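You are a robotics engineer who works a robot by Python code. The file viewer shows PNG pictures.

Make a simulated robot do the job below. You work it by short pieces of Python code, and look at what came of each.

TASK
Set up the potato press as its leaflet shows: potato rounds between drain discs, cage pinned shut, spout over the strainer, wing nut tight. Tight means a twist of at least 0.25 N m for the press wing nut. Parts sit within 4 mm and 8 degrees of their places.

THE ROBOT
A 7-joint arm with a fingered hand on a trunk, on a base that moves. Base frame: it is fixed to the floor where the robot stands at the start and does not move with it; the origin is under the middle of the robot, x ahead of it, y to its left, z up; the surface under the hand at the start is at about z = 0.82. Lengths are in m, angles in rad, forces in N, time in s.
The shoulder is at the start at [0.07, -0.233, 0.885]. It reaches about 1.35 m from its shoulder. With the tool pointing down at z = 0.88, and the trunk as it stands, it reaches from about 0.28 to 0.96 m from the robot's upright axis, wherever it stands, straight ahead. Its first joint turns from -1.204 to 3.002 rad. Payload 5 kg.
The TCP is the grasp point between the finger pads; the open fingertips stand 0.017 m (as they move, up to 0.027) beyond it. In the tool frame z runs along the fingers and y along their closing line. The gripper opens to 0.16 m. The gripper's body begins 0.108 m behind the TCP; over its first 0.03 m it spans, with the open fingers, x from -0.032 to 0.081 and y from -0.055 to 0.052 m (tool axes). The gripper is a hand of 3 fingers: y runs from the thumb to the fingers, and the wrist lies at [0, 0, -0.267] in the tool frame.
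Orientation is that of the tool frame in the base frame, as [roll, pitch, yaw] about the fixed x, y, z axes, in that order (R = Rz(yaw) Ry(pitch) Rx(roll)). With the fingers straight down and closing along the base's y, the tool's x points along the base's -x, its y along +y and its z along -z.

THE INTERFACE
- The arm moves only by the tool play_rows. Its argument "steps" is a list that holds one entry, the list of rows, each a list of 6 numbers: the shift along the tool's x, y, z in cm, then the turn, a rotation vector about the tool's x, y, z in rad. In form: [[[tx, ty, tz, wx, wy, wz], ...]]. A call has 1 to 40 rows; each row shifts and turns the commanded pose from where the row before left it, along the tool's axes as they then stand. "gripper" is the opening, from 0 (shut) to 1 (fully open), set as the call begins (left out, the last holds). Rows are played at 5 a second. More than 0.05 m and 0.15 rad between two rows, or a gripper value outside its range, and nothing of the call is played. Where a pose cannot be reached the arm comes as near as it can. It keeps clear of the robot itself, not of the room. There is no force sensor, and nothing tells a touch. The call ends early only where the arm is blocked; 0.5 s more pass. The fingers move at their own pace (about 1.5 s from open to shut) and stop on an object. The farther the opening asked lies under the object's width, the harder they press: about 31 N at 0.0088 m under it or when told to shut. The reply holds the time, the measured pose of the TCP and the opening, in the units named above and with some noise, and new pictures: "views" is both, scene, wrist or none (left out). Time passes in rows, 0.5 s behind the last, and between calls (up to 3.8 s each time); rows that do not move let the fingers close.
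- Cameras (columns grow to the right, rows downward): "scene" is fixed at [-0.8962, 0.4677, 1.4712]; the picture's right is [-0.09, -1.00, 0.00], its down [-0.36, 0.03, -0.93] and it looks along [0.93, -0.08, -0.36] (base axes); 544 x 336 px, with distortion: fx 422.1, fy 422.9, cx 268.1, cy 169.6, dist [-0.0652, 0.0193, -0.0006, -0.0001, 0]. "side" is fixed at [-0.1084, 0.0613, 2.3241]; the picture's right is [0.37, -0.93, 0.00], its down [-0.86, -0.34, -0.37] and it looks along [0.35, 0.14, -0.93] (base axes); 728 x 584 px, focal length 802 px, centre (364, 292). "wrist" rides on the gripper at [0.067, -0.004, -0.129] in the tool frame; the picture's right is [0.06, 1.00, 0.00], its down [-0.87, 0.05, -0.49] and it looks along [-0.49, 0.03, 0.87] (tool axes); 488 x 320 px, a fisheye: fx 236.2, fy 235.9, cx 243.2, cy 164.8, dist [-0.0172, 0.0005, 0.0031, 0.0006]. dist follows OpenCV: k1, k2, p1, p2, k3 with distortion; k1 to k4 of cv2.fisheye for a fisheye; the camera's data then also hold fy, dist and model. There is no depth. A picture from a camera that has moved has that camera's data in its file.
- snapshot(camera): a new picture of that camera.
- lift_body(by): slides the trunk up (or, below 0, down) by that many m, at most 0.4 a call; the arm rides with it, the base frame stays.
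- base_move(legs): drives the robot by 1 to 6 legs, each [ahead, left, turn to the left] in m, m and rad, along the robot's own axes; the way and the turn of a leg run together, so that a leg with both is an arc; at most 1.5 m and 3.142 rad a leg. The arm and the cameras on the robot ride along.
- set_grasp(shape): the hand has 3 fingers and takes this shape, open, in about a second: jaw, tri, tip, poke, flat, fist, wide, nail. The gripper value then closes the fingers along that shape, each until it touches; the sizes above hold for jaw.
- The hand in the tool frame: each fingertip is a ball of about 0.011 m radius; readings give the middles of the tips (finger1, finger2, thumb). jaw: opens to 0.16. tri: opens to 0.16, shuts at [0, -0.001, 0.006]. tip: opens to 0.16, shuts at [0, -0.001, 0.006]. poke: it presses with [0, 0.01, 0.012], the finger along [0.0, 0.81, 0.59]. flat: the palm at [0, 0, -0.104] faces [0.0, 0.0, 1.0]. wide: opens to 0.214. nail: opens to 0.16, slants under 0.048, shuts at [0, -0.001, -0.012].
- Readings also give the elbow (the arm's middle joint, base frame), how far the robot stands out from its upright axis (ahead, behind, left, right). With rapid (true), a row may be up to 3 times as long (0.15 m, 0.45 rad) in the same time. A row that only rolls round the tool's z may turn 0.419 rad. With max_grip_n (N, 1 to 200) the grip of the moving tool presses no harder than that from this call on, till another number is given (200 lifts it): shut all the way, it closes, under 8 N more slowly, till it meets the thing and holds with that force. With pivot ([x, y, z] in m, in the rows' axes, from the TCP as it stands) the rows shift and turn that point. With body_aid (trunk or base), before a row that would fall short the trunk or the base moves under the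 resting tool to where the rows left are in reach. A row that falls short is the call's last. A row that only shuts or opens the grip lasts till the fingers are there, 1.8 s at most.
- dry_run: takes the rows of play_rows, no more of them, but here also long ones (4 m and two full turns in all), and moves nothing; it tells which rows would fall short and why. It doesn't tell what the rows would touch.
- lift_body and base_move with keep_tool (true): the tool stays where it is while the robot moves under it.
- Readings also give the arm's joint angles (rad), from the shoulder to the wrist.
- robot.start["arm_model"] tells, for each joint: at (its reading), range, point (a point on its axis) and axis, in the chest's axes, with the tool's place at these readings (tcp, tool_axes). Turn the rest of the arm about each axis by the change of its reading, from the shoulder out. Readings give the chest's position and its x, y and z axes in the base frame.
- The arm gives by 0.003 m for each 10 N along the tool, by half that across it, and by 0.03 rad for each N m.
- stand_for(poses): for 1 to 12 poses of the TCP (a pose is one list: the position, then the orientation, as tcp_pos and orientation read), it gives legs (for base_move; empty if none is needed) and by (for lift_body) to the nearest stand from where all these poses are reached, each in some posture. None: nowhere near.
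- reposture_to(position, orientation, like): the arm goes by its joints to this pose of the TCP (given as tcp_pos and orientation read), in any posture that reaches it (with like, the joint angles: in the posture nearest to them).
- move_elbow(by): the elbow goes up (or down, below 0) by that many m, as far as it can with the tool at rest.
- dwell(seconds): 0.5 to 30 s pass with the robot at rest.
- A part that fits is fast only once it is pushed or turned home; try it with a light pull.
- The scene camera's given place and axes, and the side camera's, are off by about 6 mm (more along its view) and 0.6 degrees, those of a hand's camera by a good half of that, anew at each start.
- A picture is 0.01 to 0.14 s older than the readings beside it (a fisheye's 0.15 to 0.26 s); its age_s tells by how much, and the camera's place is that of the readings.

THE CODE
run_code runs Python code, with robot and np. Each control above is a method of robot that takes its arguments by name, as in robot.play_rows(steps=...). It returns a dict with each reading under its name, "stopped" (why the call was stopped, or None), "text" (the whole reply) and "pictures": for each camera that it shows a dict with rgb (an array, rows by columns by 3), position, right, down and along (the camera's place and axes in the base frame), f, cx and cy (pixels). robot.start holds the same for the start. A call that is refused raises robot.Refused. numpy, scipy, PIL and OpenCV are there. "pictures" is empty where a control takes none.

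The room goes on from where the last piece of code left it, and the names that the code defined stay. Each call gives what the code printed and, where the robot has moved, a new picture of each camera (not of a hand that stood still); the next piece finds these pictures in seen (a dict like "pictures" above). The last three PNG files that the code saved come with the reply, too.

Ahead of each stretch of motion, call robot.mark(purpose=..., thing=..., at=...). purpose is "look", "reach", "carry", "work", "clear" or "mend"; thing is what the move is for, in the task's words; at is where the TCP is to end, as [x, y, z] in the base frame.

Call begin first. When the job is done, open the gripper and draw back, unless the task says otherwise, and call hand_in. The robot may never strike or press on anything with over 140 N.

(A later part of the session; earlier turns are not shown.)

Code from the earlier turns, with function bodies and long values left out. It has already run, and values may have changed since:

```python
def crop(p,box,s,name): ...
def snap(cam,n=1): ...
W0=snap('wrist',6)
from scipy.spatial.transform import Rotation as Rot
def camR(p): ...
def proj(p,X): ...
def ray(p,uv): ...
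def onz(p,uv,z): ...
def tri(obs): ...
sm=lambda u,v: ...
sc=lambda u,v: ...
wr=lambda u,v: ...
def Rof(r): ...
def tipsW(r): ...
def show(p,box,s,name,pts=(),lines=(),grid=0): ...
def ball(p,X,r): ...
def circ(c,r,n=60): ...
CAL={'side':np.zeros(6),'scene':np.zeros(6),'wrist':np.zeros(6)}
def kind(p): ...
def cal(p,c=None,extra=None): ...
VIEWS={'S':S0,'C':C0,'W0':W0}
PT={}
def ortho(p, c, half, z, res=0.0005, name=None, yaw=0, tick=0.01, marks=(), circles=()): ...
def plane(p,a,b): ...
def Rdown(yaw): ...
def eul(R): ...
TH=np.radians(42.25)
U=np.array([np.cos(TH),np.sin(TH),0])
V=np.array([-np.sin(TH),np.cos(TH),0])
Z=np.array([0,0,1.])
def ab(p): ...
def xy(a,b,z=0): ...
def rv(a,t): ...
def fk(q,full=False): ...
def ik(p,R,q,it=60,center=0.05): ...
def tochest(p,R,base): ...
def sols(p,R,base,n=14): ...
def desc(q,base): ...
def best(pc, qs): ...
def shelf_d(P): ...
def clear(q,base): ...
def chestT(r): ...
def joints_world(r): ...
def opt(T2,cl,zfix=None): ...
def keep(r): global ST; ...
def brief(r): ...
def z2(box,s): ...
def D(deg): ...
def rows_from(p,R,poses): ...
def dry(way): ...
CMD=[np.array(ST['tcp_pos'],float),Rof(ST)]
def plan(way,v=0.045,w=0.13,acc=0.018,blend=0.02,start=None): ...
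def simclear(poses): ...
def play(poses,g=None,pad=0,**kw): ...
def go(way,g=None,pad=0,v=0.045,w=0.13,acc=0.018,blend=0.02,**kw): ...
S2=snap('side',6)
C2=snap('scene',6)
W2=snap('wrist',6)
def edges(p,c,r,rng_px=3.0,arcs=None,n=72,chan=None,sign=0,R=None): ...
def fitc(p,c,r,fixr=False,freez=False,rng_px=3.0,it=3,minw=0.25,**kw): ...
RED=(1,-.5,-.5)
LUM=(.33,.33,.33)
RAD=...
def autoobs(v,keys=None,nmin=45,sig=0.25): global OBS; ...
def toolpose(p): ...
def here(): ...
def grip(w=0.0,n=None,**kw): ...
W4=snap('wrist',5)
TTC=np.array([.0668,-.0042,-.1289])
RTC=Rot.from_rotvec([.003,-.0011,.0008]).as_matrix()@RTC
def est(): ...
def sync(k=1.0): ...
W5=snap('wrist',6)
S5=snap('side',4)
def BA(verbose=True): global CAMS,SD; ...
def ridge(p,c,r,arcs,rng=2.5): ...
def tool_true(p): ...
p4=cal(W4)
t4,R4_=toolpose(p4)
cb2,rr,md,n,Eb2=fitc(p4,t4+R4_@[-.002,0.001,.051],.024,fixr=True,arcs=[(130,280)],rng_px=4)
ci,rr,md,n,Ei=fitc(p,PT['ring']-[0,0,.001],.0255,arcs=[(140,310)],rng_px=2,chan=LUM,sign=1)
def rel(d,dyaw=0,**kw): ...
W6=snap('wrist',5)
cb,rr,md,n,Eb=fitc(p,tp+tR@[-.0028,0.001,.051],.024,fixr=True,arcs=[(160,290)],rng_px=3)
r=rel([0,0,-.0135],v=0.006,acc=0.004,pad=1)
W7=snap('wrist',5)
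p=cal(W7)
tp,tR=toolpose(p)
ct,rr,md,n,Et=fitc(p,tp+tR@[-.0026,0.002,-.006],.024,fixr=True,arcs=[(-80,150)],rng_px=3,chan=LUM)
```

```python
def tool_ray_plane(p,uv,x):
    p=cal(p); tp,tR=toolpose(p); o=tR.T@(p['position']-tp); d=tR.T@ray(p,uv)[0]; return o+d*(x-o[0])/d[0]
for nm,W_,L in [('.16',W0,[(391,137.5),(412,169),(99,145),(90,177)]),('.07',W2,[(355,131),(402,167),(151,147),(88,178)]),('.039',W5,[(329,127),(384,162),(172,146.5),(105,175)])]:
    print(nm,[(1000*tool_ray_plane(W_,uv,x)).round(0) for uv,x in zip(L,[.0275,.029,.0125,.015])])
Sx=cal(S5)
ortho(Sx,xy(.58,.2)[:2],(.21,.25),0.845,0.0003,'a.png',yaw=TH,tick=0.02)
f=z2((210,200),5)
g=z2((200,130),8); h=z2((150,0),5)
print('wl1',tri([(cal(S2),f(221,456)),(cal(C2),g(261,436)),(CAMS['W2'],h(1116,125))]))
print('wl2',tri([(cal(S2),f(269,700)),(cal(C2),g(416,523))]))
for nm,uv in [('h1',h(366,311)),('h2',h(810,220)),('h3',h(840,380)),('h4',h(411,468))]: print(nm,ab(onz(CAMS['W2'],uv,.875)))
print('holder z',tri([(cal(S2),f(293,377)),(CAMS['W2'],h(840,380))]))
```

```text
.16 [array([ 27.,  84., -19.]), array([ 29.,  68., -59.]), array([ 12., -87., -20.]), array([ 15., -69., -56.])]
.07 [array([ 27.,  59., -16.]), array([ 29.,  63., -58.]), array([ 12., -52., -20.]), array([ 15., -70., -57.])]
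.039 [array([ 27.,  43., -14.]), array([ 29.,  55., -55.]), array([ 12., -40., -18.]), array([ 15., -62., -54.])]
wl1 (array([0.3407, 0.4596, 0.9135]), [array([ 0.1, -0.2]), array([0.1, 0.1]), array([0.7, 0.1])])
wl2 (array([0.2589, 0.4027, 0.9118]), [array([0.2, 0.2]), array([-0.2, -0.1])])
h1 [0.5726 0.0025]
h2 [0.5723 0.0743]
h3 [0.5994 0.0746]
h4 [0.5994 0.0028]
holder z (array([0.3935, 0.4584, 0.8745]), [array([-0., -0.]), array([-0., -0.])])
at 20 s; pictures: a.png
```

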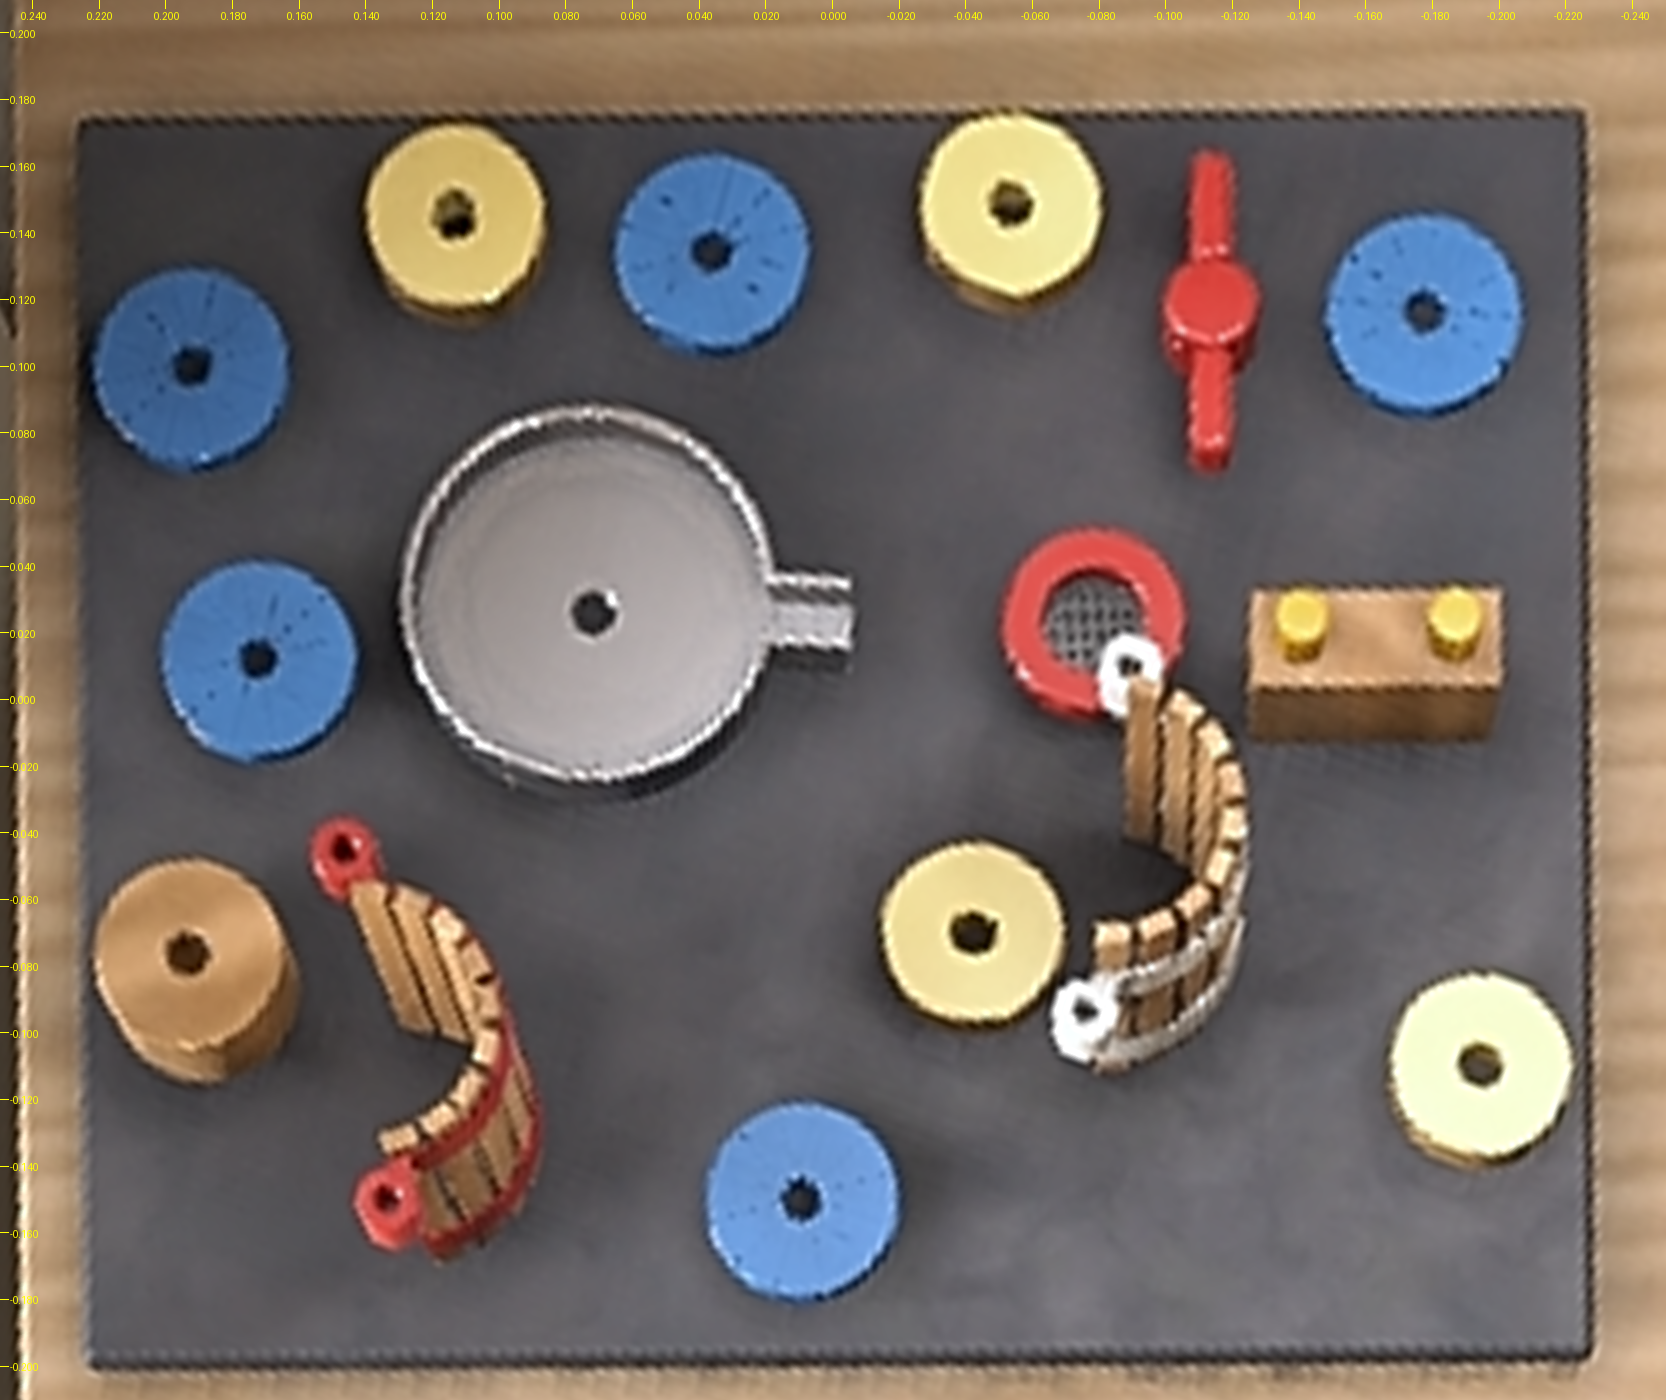

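```python
from scipy.spatial import cKDTree
ZM=0.829
def hand(w):
    I=lambda a:np.interp(w,[0,.039,.07,.16],a)/1000
    out=[]
    def chain(P):
        P=np.array(P)
        for i in range(len(P)-1):
            for t in np.linspace(0,1,6): out.append(P[i]+(P[i+1]-P[i])*t)
    for x in(.015,-.015): chain([[x,.04,-.11,.016],[x,I([43,55,63,68]),-.057,.0165],[x,I([23,43,59,84]),-.015,.0135],[x,I([11,29.5,45,90.5]),.006,.011]])
    chain([[0,-.04,-.11,.017],[0,-I([50,62,70,69]),-.056,.018],[0,-I([24,40,52,87]),-.019,.014],[0,-I([12,31,47,92]),.005,.011]])
    for x in(-.016,0,.018):
        for y in np.linspace(-.038,.036,5): out.append([x,y,-.121,.017])
    for x in(.04,.055,.068): out.append([x,-.004,-.126,.016])
    return np.array(out)
def cyl(c,r,z0,z1,ang=(0,2*np.pi),fill=True):
    t=np.arange(ang[0],ang[1],0.002/r); P=[np.c_[c[0]+r*np.cos(t),c[1]+r*np.sin(t),np.full(len(t),z)] for z in np.linspace(z0,z1,max(2,int((z1-z0)/.003)+1))]
    if fill:
        for q in np.arange(.001,r,.003): t=np.arange(0,6.28,.003/q); P.append(np.c_[c[0]+q*np.cos(t),c[1]+q*np.sin(t),np.full(len(t),z1)])
    return np.concatenate(P)
def box(a0,a1,b0,b1,z0,z1):
    A,B,Z_=np.meshgrid(*[np.linspace(l,h,max(2,int((h-l)/.003)+1)) for l,h in[(a0,a1),(b0,b1),(z0,z1)]]); return np.outer(A.ravel(),U)+np.outer(B.ravel(),V)+np.outer(Z_.ravel(),Z)
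def half(l1,l2,zl):
    c=(l1+l2)/2; d=l1-l2; t=np.arctan2(d[1],d[0])
    return np.r_[cyl(c,.041,ZM,.93,(t-np.pi,t),False),cyl(c,.032,ZM,.93,(t-np.pi,t),False),cyl(l1,.01,zl-.016,zl),cyl(l2,.01,zl-.016,zl)]
WL=[np.array([0.3407,0.4596,0.9135]),np.array([0.2589,0.4027,0.9135])]
def world():
    O={k:cyl(PT[k],RAD[k][0],ZM,PT[k][2]) for k in RAD if k!='cup'}
    O['pan']=np.r_[cyl(PT['pan'],.056,ZM,.853,fill=False),box(.592,.614,.193,.22,.84,.853)]
    O['block']=cyl(PT['block'],.029,ZM,.862); O['white']=half(*WL,.9135); O['red']=half(PT['rl1'],PT['rl2'],.931)
    O['holder']=box(.5724,.5994,.0026,.0745,ZM,.875)
    O['pin1']=cyl(PT['pin1'],.008,.875,.889); O['pin2']=cyl(PT['pin2'],.008,.875,.889)
    a,b=ab(PT['nut']); O['nut']=np.r_[cyl(PT['nut'],.014,ZM,.855),box(a-.046,a+.046,b-.006,b+.006,.838,.853)]
    return O
OBJ=world(); GONE=set()
def clearance(p,R,w,skip=(),up=0.0,O=None):
    H=hand(w); X=np.array(p)+H[:,:3]@R.T; O=OBJ if O is None else O
    if up: X=np.concatenate([X+[0,0,z] for z in np.arange(0,up,.005)]); H=np.tile(H,(len(X)//len(H),1))
    d={k:(cKDTree(P).query(X)[0]-H[:,3]).min() for k,P in O.items() if k not in skip and k not in GONE and np.linalg.norm(P[:,:2].mean(0)-p[:2])<.25}
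    k=min(d,key=d.get); return d[k],k
def scan(k,z,w,p=None,yaws=range(-40,221,15),skip=()):
    p=PT[k] if p is None else p
    print(k,' '.join(f"{y}:{1000*c[0]:.0f}{c[1]}" for y in yaws for c in [clearance(np.r_[p[:2],z],D(y),w,(k,)+tuple(skip),.06)]))
scan('str',.853,.066)
scan('pan',.85,.122,skip=['str'])
for k in ['b1','b2','b3','b4','b5']: scan(k,.847,.068,skip=['str','pan'])
for k in ['y1','y2','y3','y4']: scan(k,.848,.064,skip=['str','pan'])
```

```text
str -40:-16white -25:-17white -10:-8white 5:-7holder 20:-13holder 35:-14pin1 50:-6holder 65:6pan 80:5nut 95:-3nut 110:-7white 125:-14white 140:-14white 155:-15white 170:-15white 185:-12holder 200:-14pin1 215:-13pin1
pan -40:7b2 -25:13y4 -10:12y4 5:18b4 20:1b4 35:-6b4 50:-4b4 65:-6b4 80:0b4 95:11b2 110:3b2 125:5b2 140:15y4 155:12y4 170:20y4 185:30b3 200:14b4 215:-1b4
b1 -40:21pin2 -25:12nut -10:1nut 5:-6nut 20:-9nut 35:-11nut 50:-9nut 65:-11nut 80:-7nut 95:1nut 110:11nut 125:24nut 140:24holder 155:25holder 170:15nut 185:7nut 200:1nut 215:-6nut
b2 -40:28y4 -25:16y4 -10:3y4 5:-7y4 20:-10y4 35:-7y4 50:-10y4 65:-8y4 80:0y4 95:13y4 110:25y4 125:37y4 140:42y4 155:30y4 170:18y4 185:6y4 200:-3y4 215:-8y4
b3 -40:5b4 -25:6b4 -10:12b4 5:22b4 20:32y4 35:20y4 50:10y4 65:5y4 80:6y4 95:13y4 110:6b4 125:2b4 140:4b4 155:3b4 170:3b4 185:9b4 200:17y4 215:6y4
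b4 -40:4b3 -25:3b3 -10:3b3 5:9b3 20:19b3 35:31b3 50:34red 65:25block 80:11block 95:-0block 110:-4block 125:-1block 140:-4block 155:3block 170:11red 185:17red 200:31red 215:46b3
b5 -40:12y2 -25:25y2 -10:13red 5:2red 20:-2red 35:0red 50:-2red 65:-6white 80:5white 95:8y2 110:10y2 125:17y2 140:27y2 155:35white 170:24red 185:7red 200:-5red 215:-9red
y1 -40:28holder -25:17white -10:5white 5:-1white 20:1white 35:-1white 50:3white 65:14white 80:29white 95:43white 110:35holder 125:27holder 140:25pin2 155:29white 170:12white 185:-1white 200:-8white 215:-4white
y2 -40:2white -25:-13white -10:-18white 5:-17white 20:-17white 35:-15white 50:-14white 65:-16white 80:-16white 95:-17white 110:-4white 125:2white 140:-12white 155:-15white 170:-16white 185:-16white 200:-16white 215:-15white
y3 -40:28nut -25:16nut -10:4nut 5:-3nut 20:-2nut 35:-5nut 50:-5nut 65:1nut 80:7b2 95:14b2 110:24b2 125:26nut 140:14nut 155:0nut 170:-9nut 185:-7nut 200:-10nut 215:-10nut
y4 -40:39b2 -25:28b2 -10:17b2 5:6b2 20:-2b2 35:-5b2 50:-3b2 65:4b2 80:5b3 95:5b3 110:11b3 125:20b3 140:25b2 155:13b2 170:3b2 185:-5b2 200:-6b2 215:-2b2
at 20 s; pictures: none, as the robot has not moved
```

```python
scan('str',.853,.066,yaws=range(60,90,3))
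robot.mark(purpose='clear',thing='cup',at=[float(CMD[0][0]),float(CMD[0][1]),0.96])
r=grip(0.066)
W8=snap('wrist',4); VIEWS['W8']=W8; p=cal(W8); tp,tR=toolpose(p)
ct,rr,md,n,Et=fitc(p,tp+tR@[-.0026,0.002,-.006],.024,fixr=True,arcs=[(-80,150)],rng_px=3,chan=LUM); print('rim',ct,md,n,tR.T@(ct-tp))
show(W8,(180,70,320,220),6,'b.png',Et,grid=10)
s=PT['str']
way=[(CMD[0]+[0,0,.075],CMD[1]),(xy(.50,-.25,.965),D(52)),(xy(.595,.07,.965),D(70)),(np.r_[s[:2],.96],D(72)),(np.r_[s[:2],.90],D(72))]
pl=plan(way,blend=.012); print(len(pl),simclear(pl)); print(min(clearance(a,b,.066) for a,b in pl[8:]))
robot.mark(purpose='reach',thing='strainer',at=[float(s[0]),float(s[1]),0.853])
r=play(pl,pad=1)
```

```text
str 60:3holder 63:5holder 66:6pan 69:6pan 72:7pan 75:8nut 78:6nut 81:4nut 84:2nut 87:1nut
t 20.9 tcp [0.65, -0.0445, 0.8851] ab [ 0.4512 -0.47  ] yaw 39.85 lean [-0.0044  0.0037] w 0.0652 stopped None q [2.347, 1.189, -2.344, 2.128, -1.401, 0.206, 0.782] shelf 0.179
   rows 1 err mm (a,b,z) [-0.3  0.2 -1.4] rot mrad [ 5.6  0.8 -2.5]
   tips [[0.0149, 0.0435, 0.0061], [-0.015, 0.0432, 0.0062], [0.0003, -0.0445, 0.0057]]
rim [ 0.6515 -0.0411  0.8896] 0.1323988153984209 31 [-0.0024  0.0015 -0.006 ]
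18 (array([0.1648, 0.1416, 0.1261, 0.121 , 0.1157, 0.1101, 0.1045, 0.0977, 0.0906, 0.0834, 0.0743, 0.0637, 0.0532, 0.043 , 0.0346, 0.0329, 0.0383,
       0.0401]), array([ 2.0646,  0.1157, -1.9983,  1.8173, -1.1039,  0.3896,  1.0577]))
(np.float64(0.01887554745891666), 'white')
t 25.8 tcp [0.363, 0.4932, 0.8978] ab [0.6003 0.121 ] yaw 72.05 lean [-0.0022  0.0049] w 0.0658 stopped None q [2.066, 0.131, -1.991, 1.84, -1.101, 0.375, 1.068] shelf 0.04
   rows 19 err mm (a,b,z) [-0.7 -0.8 -2.2] rot mrad [ 5.1 -1.7  1. ]
at 26 s; pictures: scene, wrist, side, b.png
```

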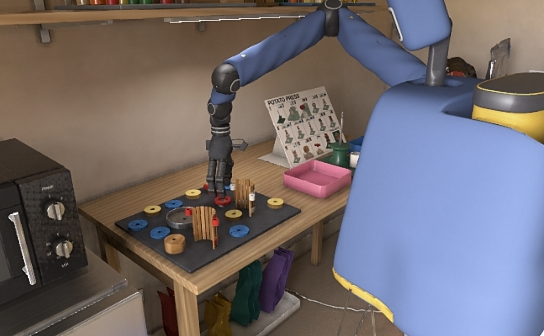

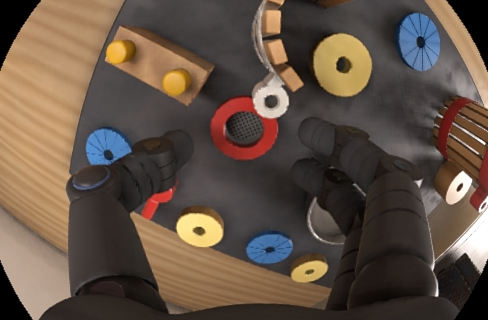

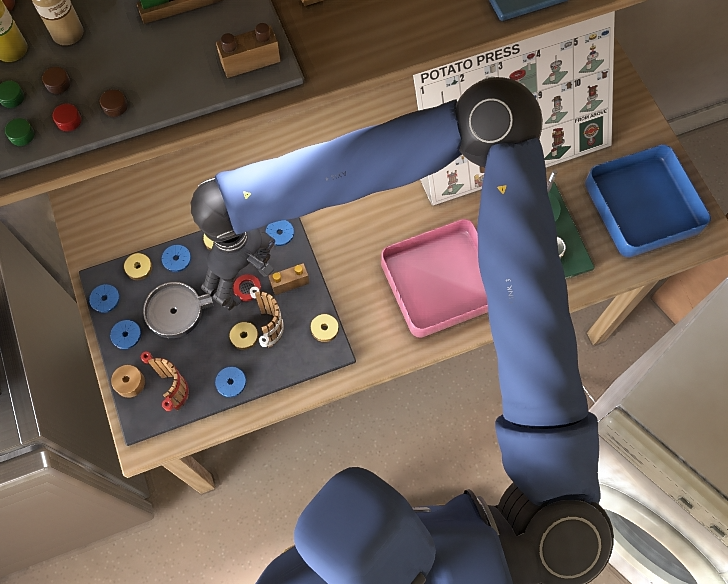

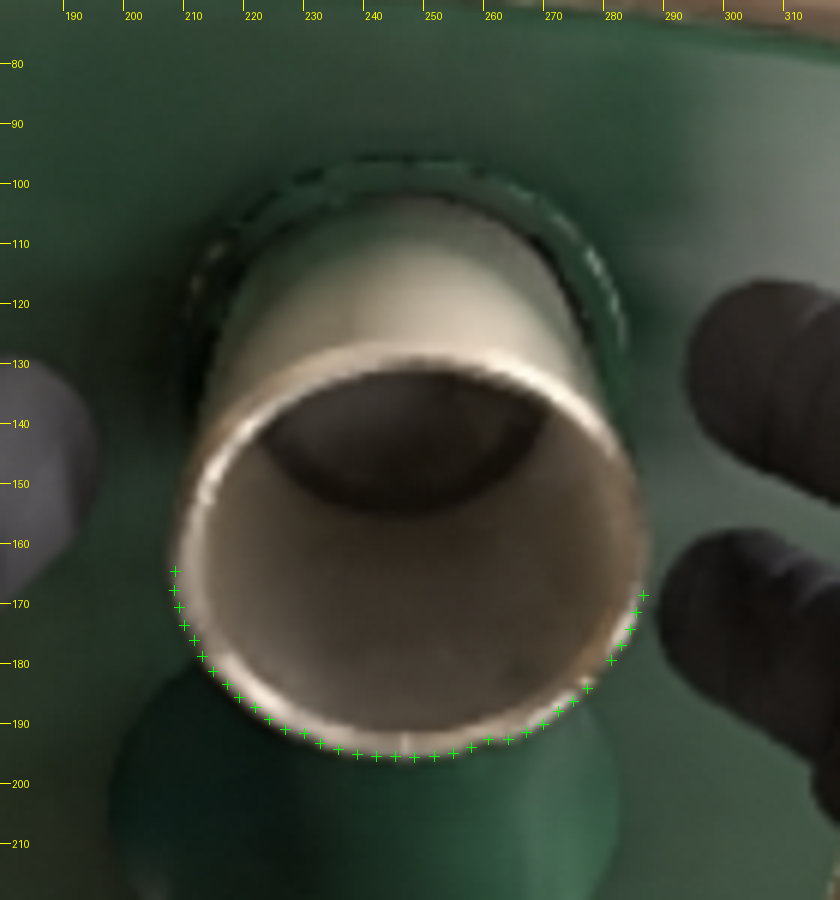

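```python
W9=snap('wrist',5); VIEWS['W9']=W9; R9=ST
autoobs('W9',['str','y2','y3','b2','b5','y4','b1'],nmin=40)
BA()
p=CAMS['W9']; tp,tR=tool_true(p); print(tp,tR[:2,2],'cmd',CMD[0])
for n in ['str','y2','b5','ring','rodbot','matc1']: print(n,PT[n],ab(PT[n]),SD[n])
cl,rr,md,n,E=fitc(p,WL[0],.0098,chan=LUM,rng_px=5,arcs=[(-60,150)]); print('lug',cl,rr,md,n)
show(W9,(170,0,390,190),6,'a.png',np.r_[E,proj(p,[PT['str'],PT['y2']])],[proj(p,circ(PT['str'],.0272))],grid=10)
C9=snap('scene',6); show(C9,(195,170,265,225),16,'b.png',proj(cal(C9),[PT['str'],np.r_[PT['str'][:2],ZM]]),[proj(cal(C9),circ(PT['str']-[0,0,dz],.0272)) for dz in (0,.008)],grid=10)
```

```text
W9 ['str', 'y3', 'b2', 'b5', 'y4']
side [-0.0015  0.0001  0.0031 -0.0013  0.0023 -0.0037] sd [0.0035 0.0037 0.0025 0.0024 0.0023 0.0017]
scene [ 0.008   0.0057 -0.005  -0.0186  0.0037  0.0033] sd [0.003  0.003  0.0036 0.0024 0.0023 0.0023]
wrist [-0.0021  0.0011  0.0006 -0.0006  0.0052  0.0011] sd [0.0008 0.0008 0.0012 0.0021 0.0022 0.0021]
C rms 0.26 [] 
W0 rms 0.3 [] [-0.   0.4  0.  -1.3 -0.5  0.7]
S rms 0.19 [] 
W1 rms 0.28 [] [ 0.1 -0.1 -0.1 -0.1  1.4 -1.5]
W2 rms 0.23 [] [-1.   0.8  1.3 -1.6 -0.2  0.9]
W5 rms 0.2 [] [ 0.3 -0.4  0.1  0.7  1.1 -1.1]
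W3 rms 0.24 [] [-0.3 -0.8 -1.4  2.2 -2.5  3.5]
W9 rms 0.1 [] [ 0.6  0.2  0.1  0.2  1.3 -1.6]
[0.3627 0.4929 0.8986] [-0.0034  0.0071] cmd [0.3629 0.4943 0.9   ]
str [0.3636 0.4945 0.8509] [0.6016 0.1215] [0.001  0.0009 0.0014]
y2 [0.272  0.4601 0.8454] [0.5107 0.1577] [0.001  0.0008 0.0014]
b5 [0.1792 0.4458 0.8386] [0.4324 0.2095] [0.001  0.0009 0.0013]
ring [ 0.6501 -0.0391  0.8411] [ 0.4549 -0.4661] [0.0015 0.0012 0.0029]
rodbot [0.714  0.0112 0.9075] [ 0.536  -0.4718] [0.0015 0.0012 0.0018]
matc1 [0.3073 0.2412 0.828 ] [ 0.3896 -0.0281] [0.0011 0.001  0.0016]
lug [0.3416 0.4594 0.9135] 0.008871367414906248 0.21613324925828786 37
at 26 s; pictures: a.png, b.png
```

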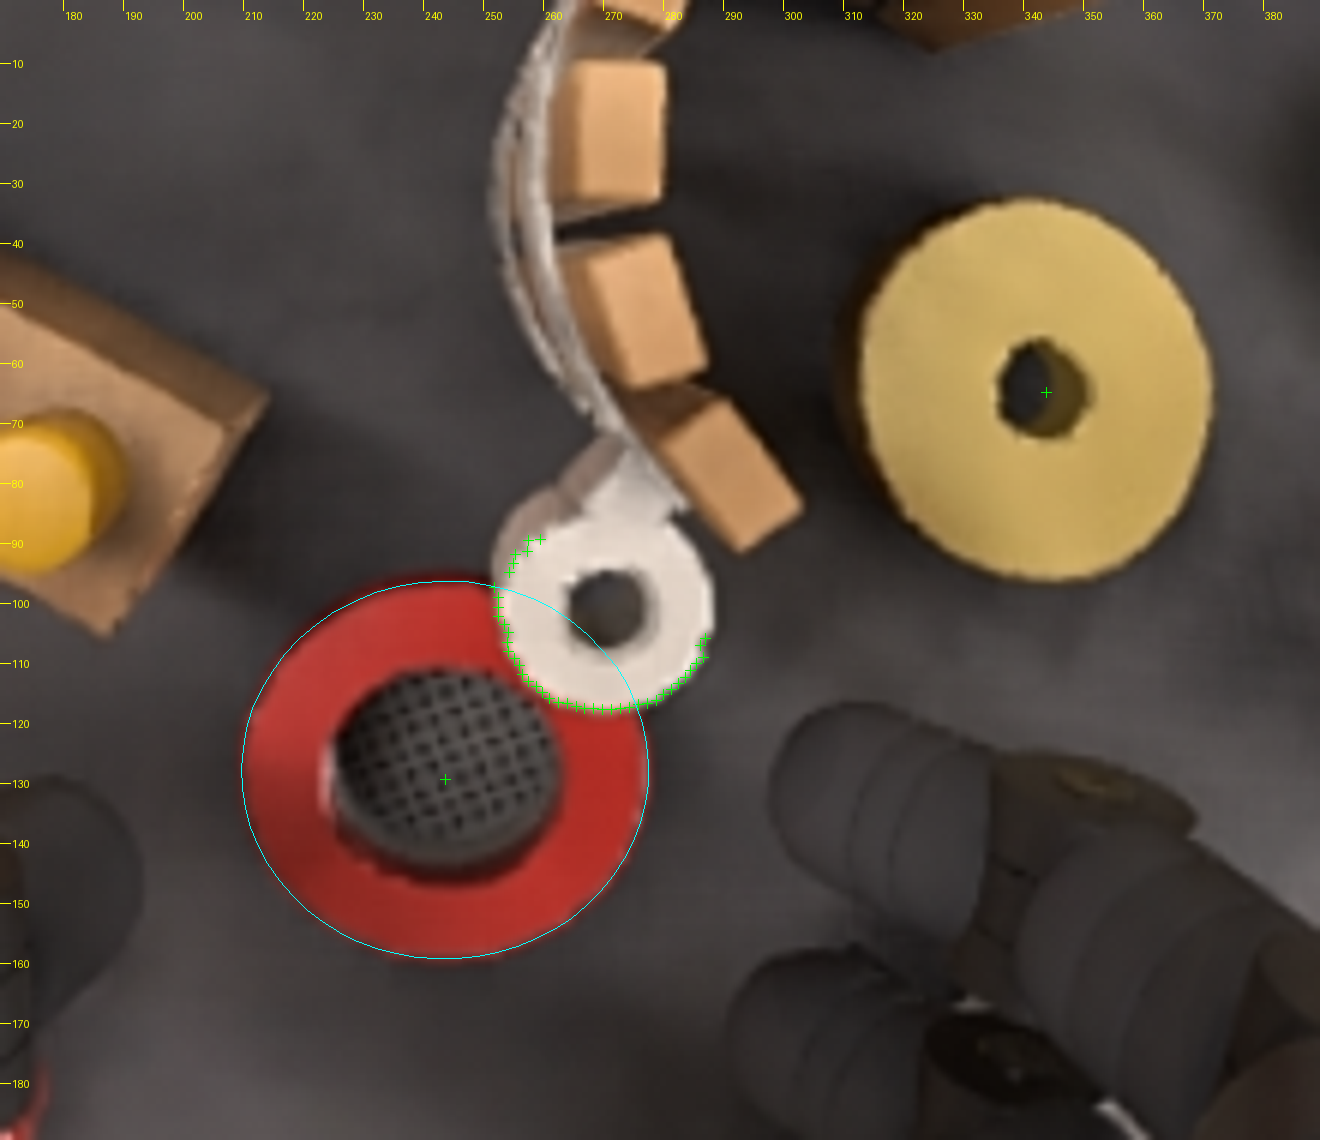

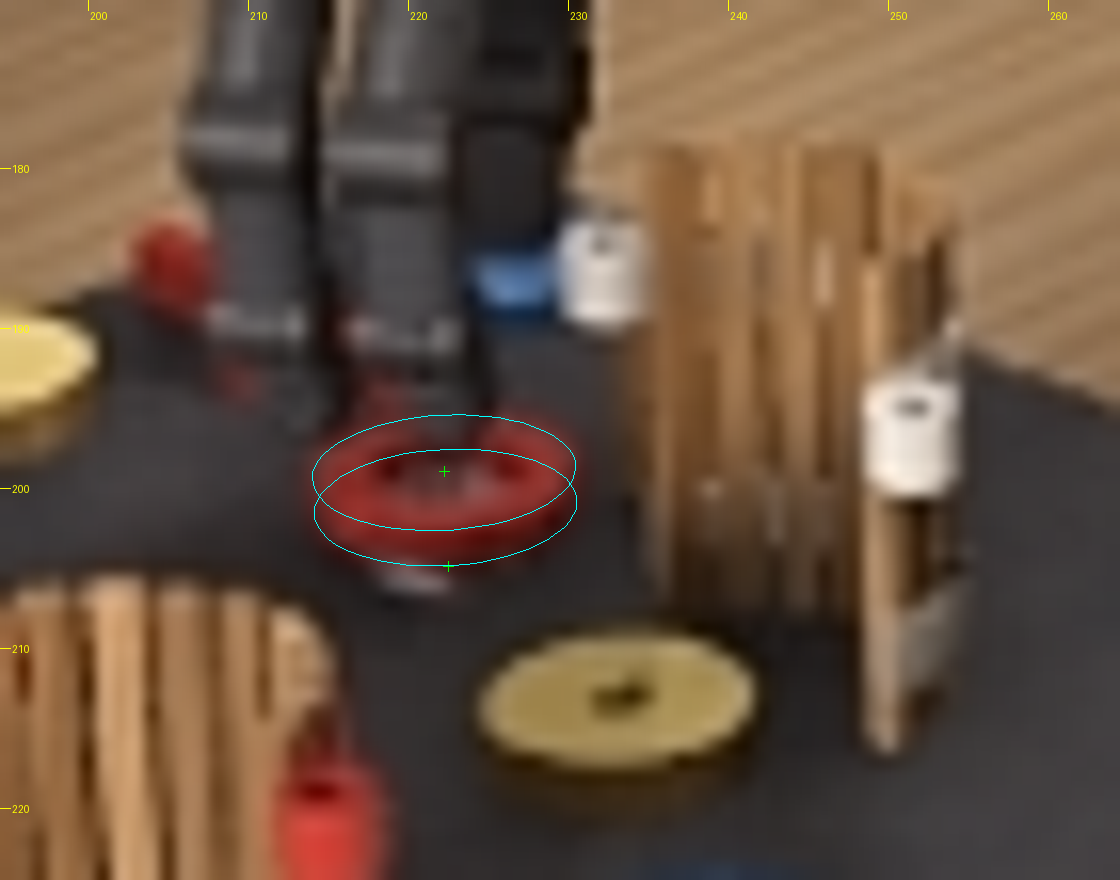

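```python
CMD[0]=tp.copy(); CMD[1]=Rot.from_matrix([tR,Rof(ST),CMD[1]]).mean([1,1,.4]).as_matrix()
s=PT['str']
r=go([(np.r_[s[:2],.8528],D(73))],v=0.025,acc=0.009,pad=1)
Wa=snap('wrist',4); p=cal(Wa); tp,tR=toolpose(p)
c,rr,md,n,E=fitc(p,tp+tR@[0,0,.002],.0272,freez=True,chan=RED,rng_px=5); print('before',tR.T@(c-tp),md,n,tp)
r=grip(0,12)
Wb=snap('wrist',4); p=cal(Wb); tp,tR=toolpose(p)
c,rr,md,n,E=fitc(p,tp+tR@[0,0,.002],.0272,freez=True,chan=RED,rng_px=5); print('after',tR.T@(c-tp),md,n,tp)
show(Wb,(150,70,340,220),7,'a.png',E,[ball(p,X,.011) for X in tp+np.array(r['fingertips'])@tR.T],grid=10)
```

```text
t 27.0 tcp [0.3629, 0.4941, 0.8534] ab [0.6008 0.1217] yaw 73.03 lean [ 0.0003 -0.0011] w 0.0658 stopped None q [2.016, 0.112, -2.026, 1.831, -1.075, 0.323, 1.052] shelf 0.04
   rows 5 err mm (a,b,z) [-0.8  0.2  0.6] rot mrad [-1.   0.6  0.5]
before [-0.0015  0.0001  0.0053] 0.13104757070163195 53 [0.3642 0.4942 0.8536]
t 28.3 tcp [0.3628, 0.4941, 0.8537] ab [0.6008 0.1218] yaw 73.03 lean [-0.0003  0.0011] w 0.0462 stopped None q [2.016, 0.112, -2.026, 1.831, -1.075, 0.323, 1.052] shelf 0.04
   rows 1 err mm (a,b,z) [-0.8  0.3  0.9] rot mrad [ 1.  -0.6  0.5]
   tips [[0.0147, 0.0341, 0.0066], [-0.0149, 0.0344, 0.0061], [-0.0005, -0.0347, 0.0051]]
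after [-0.0019  0.0011  0.0044] 0.12454725191667108 50 [0.3641 0.4943 0.8539]
at 28 s; pictures: scene, wrist, side, a.png
```

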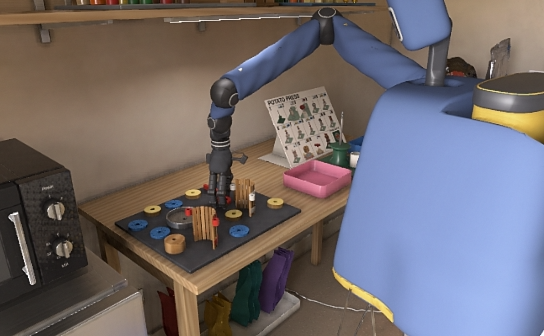

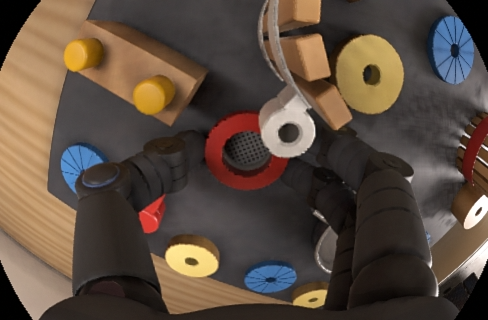

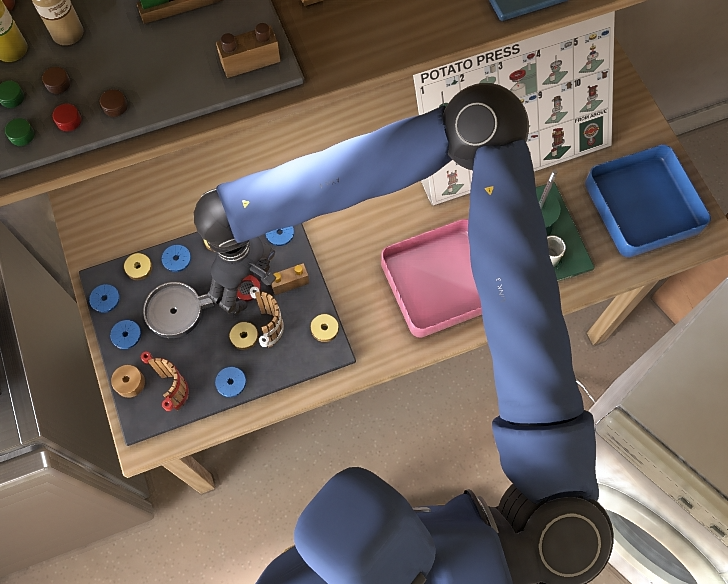

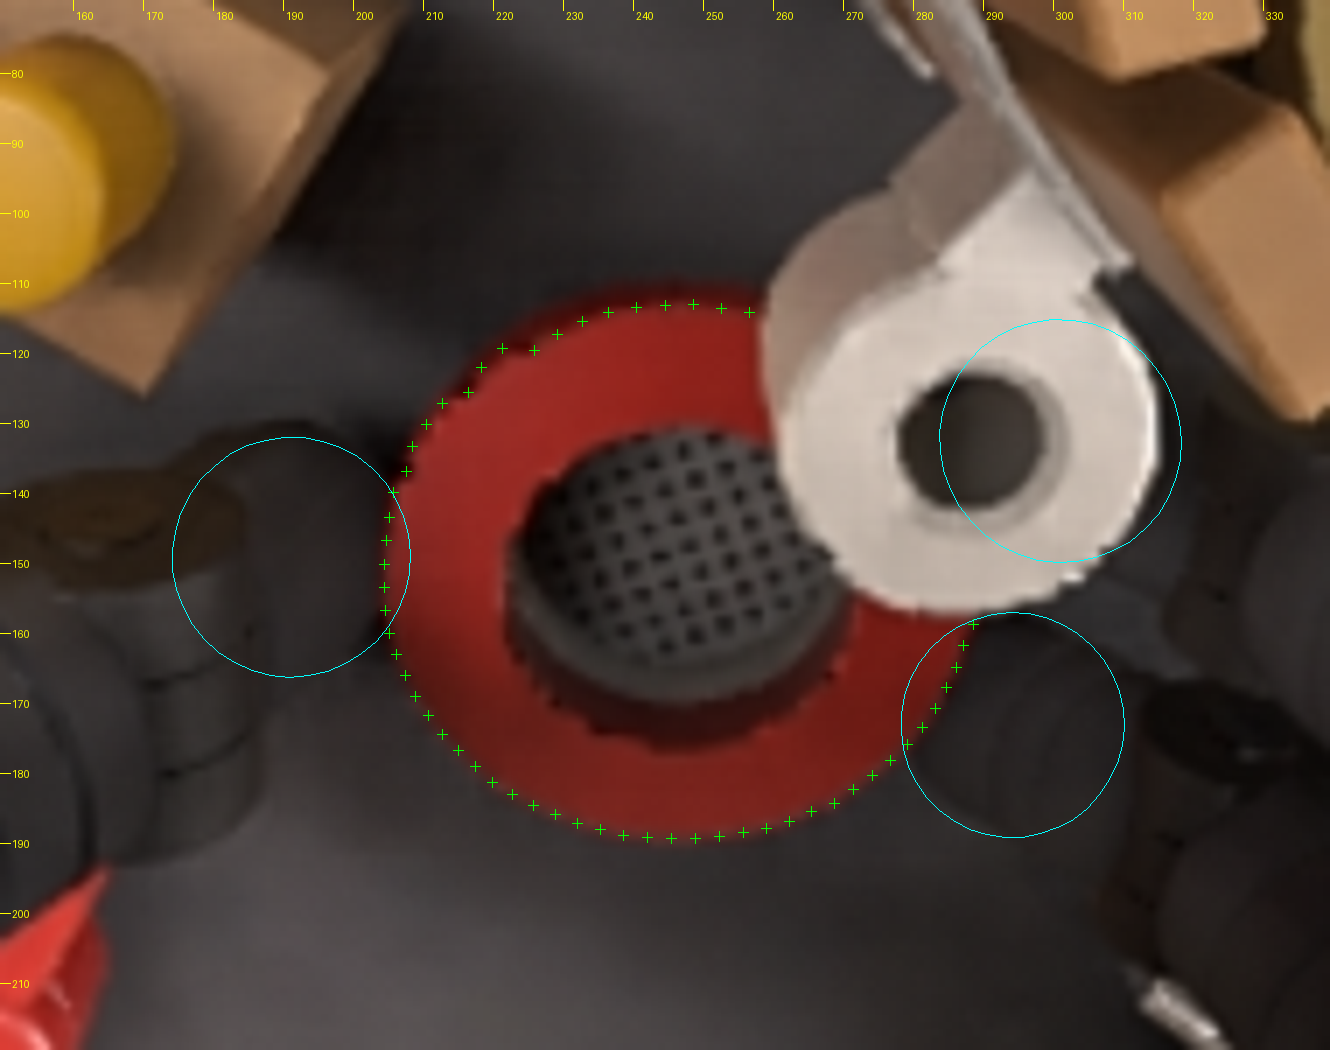

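```python
GONE|={'str'}
inh=np.array([-.0015,.001,0]); cupP=np.array([.651,-.040,.8905])
tgt=cupP-D(40)@inh; tgt[2]=.93
way=[(CMD[0]+[0.004,0,.10],D(73)),(xy(.59,.04,.968),D(66)),(xy(.46,-.26,.96),D(46)),(tgt+[0,0,.015],D(40)),(tgt,D(40))]
pl=plan(way,blend=.012); print(len(pl),simclear(pl)[0]); print([(round(c[0],3),c[1]) for a,b in pl[:9] for c in [clearance(a,b,.046)]])
robot.mark(purpose='carry',thing='strainer',at=[float(tgt[0]),float(tgt[1]),0.902])
r=play(pl,pad=1)
W10=snap('wrist',5); VIEWS['W10']=W10; p=cal(W10); tp,tR=toolpose(p)
c,rr,md,n,E=fitc(p,tp+tR@[-.002,0.001,.004],.0272,freez=True,chan=RED,rng_px=5); print('strainer',tR.T@(c-tp),md,n,tp,c)
show(W10,(150,50,340,300),6,'a.png',E,[proj(p,circ(cupP,.024))],grid=10)
```

```text
18 [0.0385 0.0369 0.0308 0.0337 0.0403 0.0531 0.0668 0.081  0.0943 0.1058 0.118  0.1305 0.1349 0.1357 0.1362 0.1366 0.1381 0.1463]
[(np.float64(0.014), 'holder'), (np.float64(0.011), 'white'), (np.float64(0.023), 'white'), (np.float64(0.021), 'white'), (np.float64(0.037), 'white'), (np.float64(0.058), 'white'), (np.float64(0.067), 'pin2'), (np.float64(0.091), 'pin2'), (np.float64(0.124), 'holder')]
t 32.5 tcp [0.6491, -0.04, 0.9328] ab [ 0.4536 -0.466 ] yaw 39.74 lean [-0.0055 -0.0012] w 0.0447 stopped None q [2.421, 1.164, -2.33, 2.124, -1.454, 0.279, 0.785] shelf 0.145
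   rows 19 err mm (a,b,z) [0.1 2.2 2.8] rot mrad [ 2.8  4.9 -4.5]
strainer [-0.002   0.0016  0.0042] 0.24018489297987639 44 [ 0.649  -0.0395  0.9326] [ 0.6495 -0.037   0.9284]
at 33 s; pictures: scene, wrist, side, a.png
```

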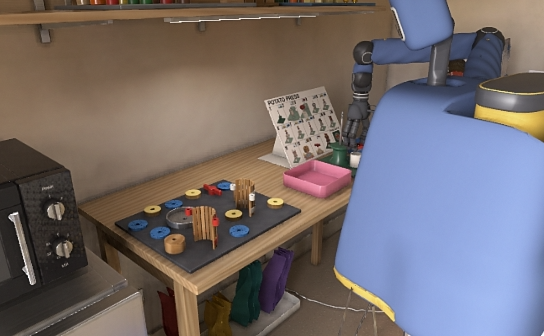

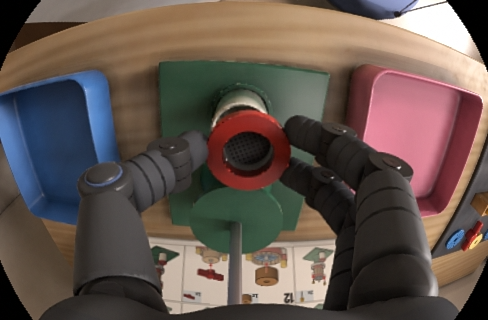

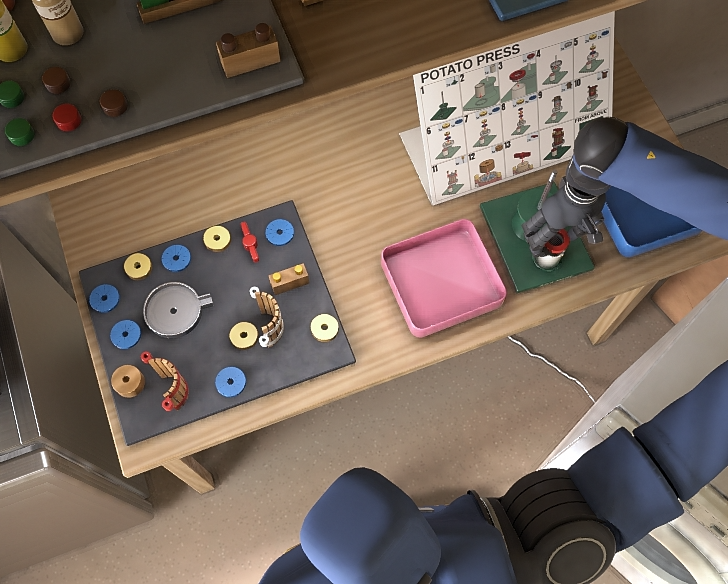

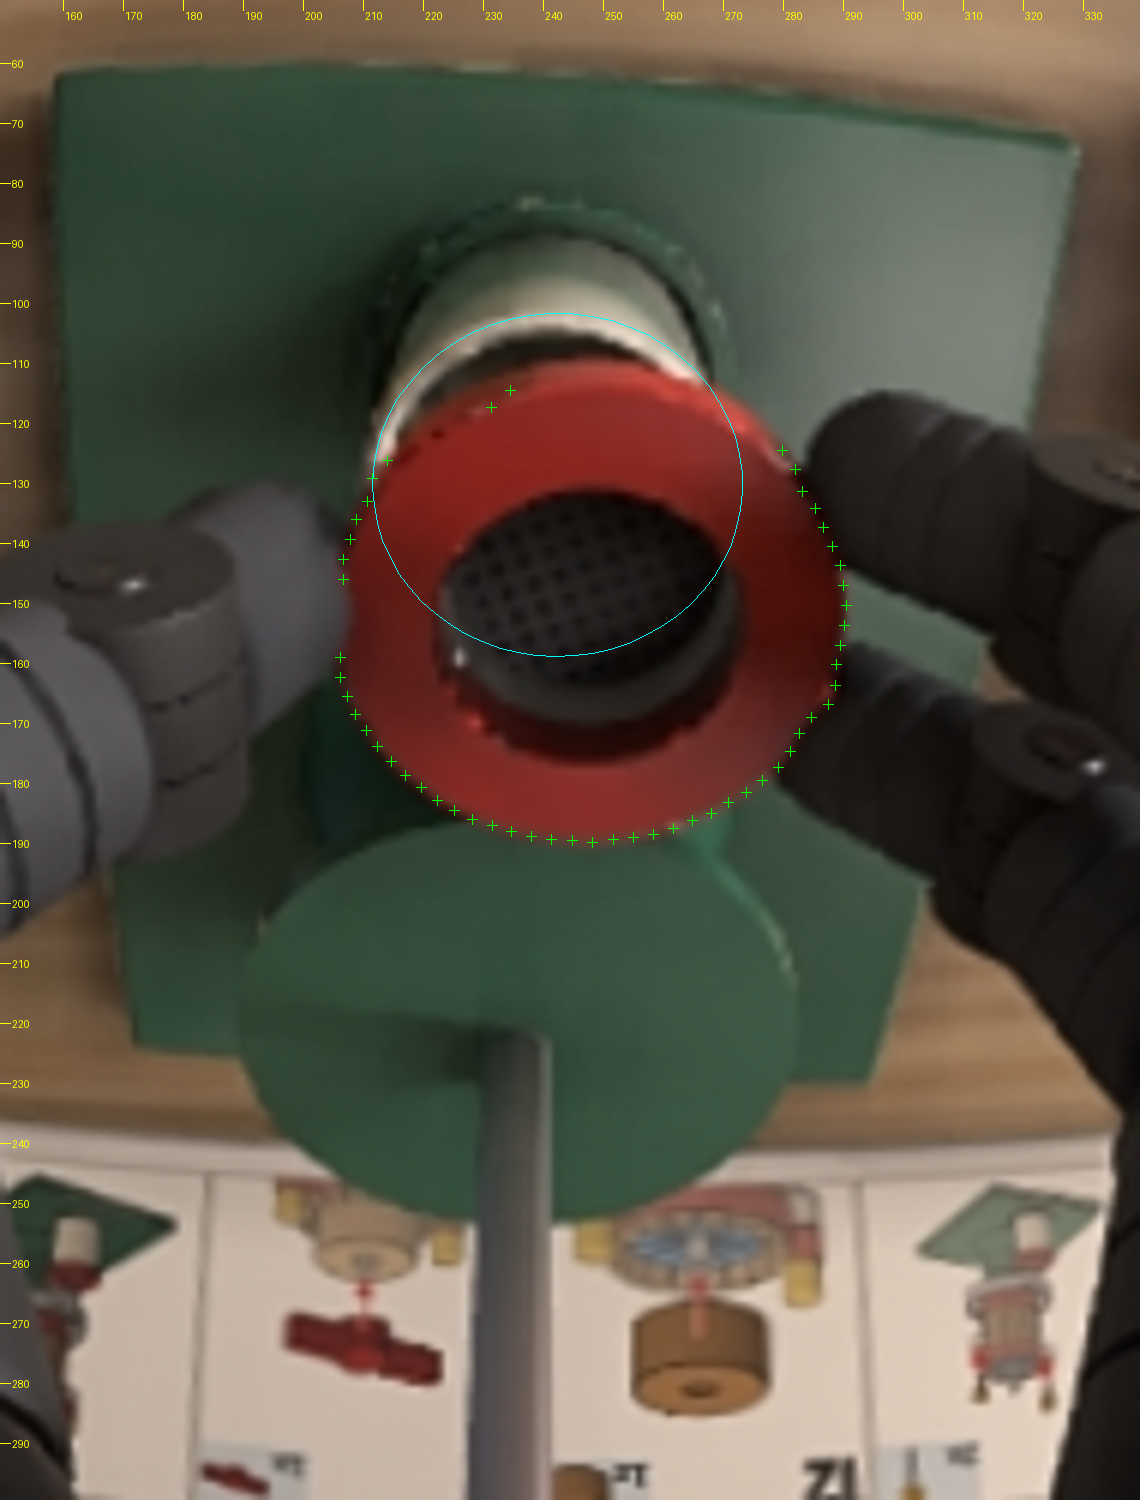

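```python
d=np.array([.0016,-.0035,0])
r=go([(CMD[0]+d+[0,0,-.010],CMD[1]),(CMD[0]+d+[0,0,-.030],CMD[1])],v=0.012,acc=0.005,blend=.003,pad=1)
W11=snap('wrist',5); VIEWS['W11']=W11; p=cal(W11); tp,tR=toolpose(p)
c,rr,md,n,E=fitc(p,tp+tR@[-.002,0.001,.004],.0272,freez=True,chan=RED,rng_px=5); print('strainer',tR.T@(c-tp),md,n,tp,c)
show(W11,(170,70,320,220),6,'a.png',E,[proj(p,circ(cupP,.024))],grid=10)
VIEWS['Wb']=Wb; VIEWS['Wa']=Wa
show(Wb,(150,220,350,320),8,'b.png',grid=10)
show(Wb,(320,0,488,130),8,'c.png',grid=10)
```

```text
t 34.2 tcp [0.6523, -0.0435, 0.9016] ab [ 0.4536 -0.4708] yaw 39.8 lean [-0.0004 -0.0011] w 0.0447 stopped None q [2.372, 1.18, -2.337, 2.126, -1.424, 0.227, 0.782] shelf 0.166
   rows 6 err mm (a,b,z) [1.3 1.1 1.6] rot mrad [-0.6  1.  -3.5]
strainer [-0.0019  0.0017  0.004 ] 0.2663258507859066 41 [ 0.6535 -0.0428  0.9023] [ 0.6539 -0.0403  0.8983]
at 34 s; pictures: scene, wrist, side, a.png, b.png, c.png
```

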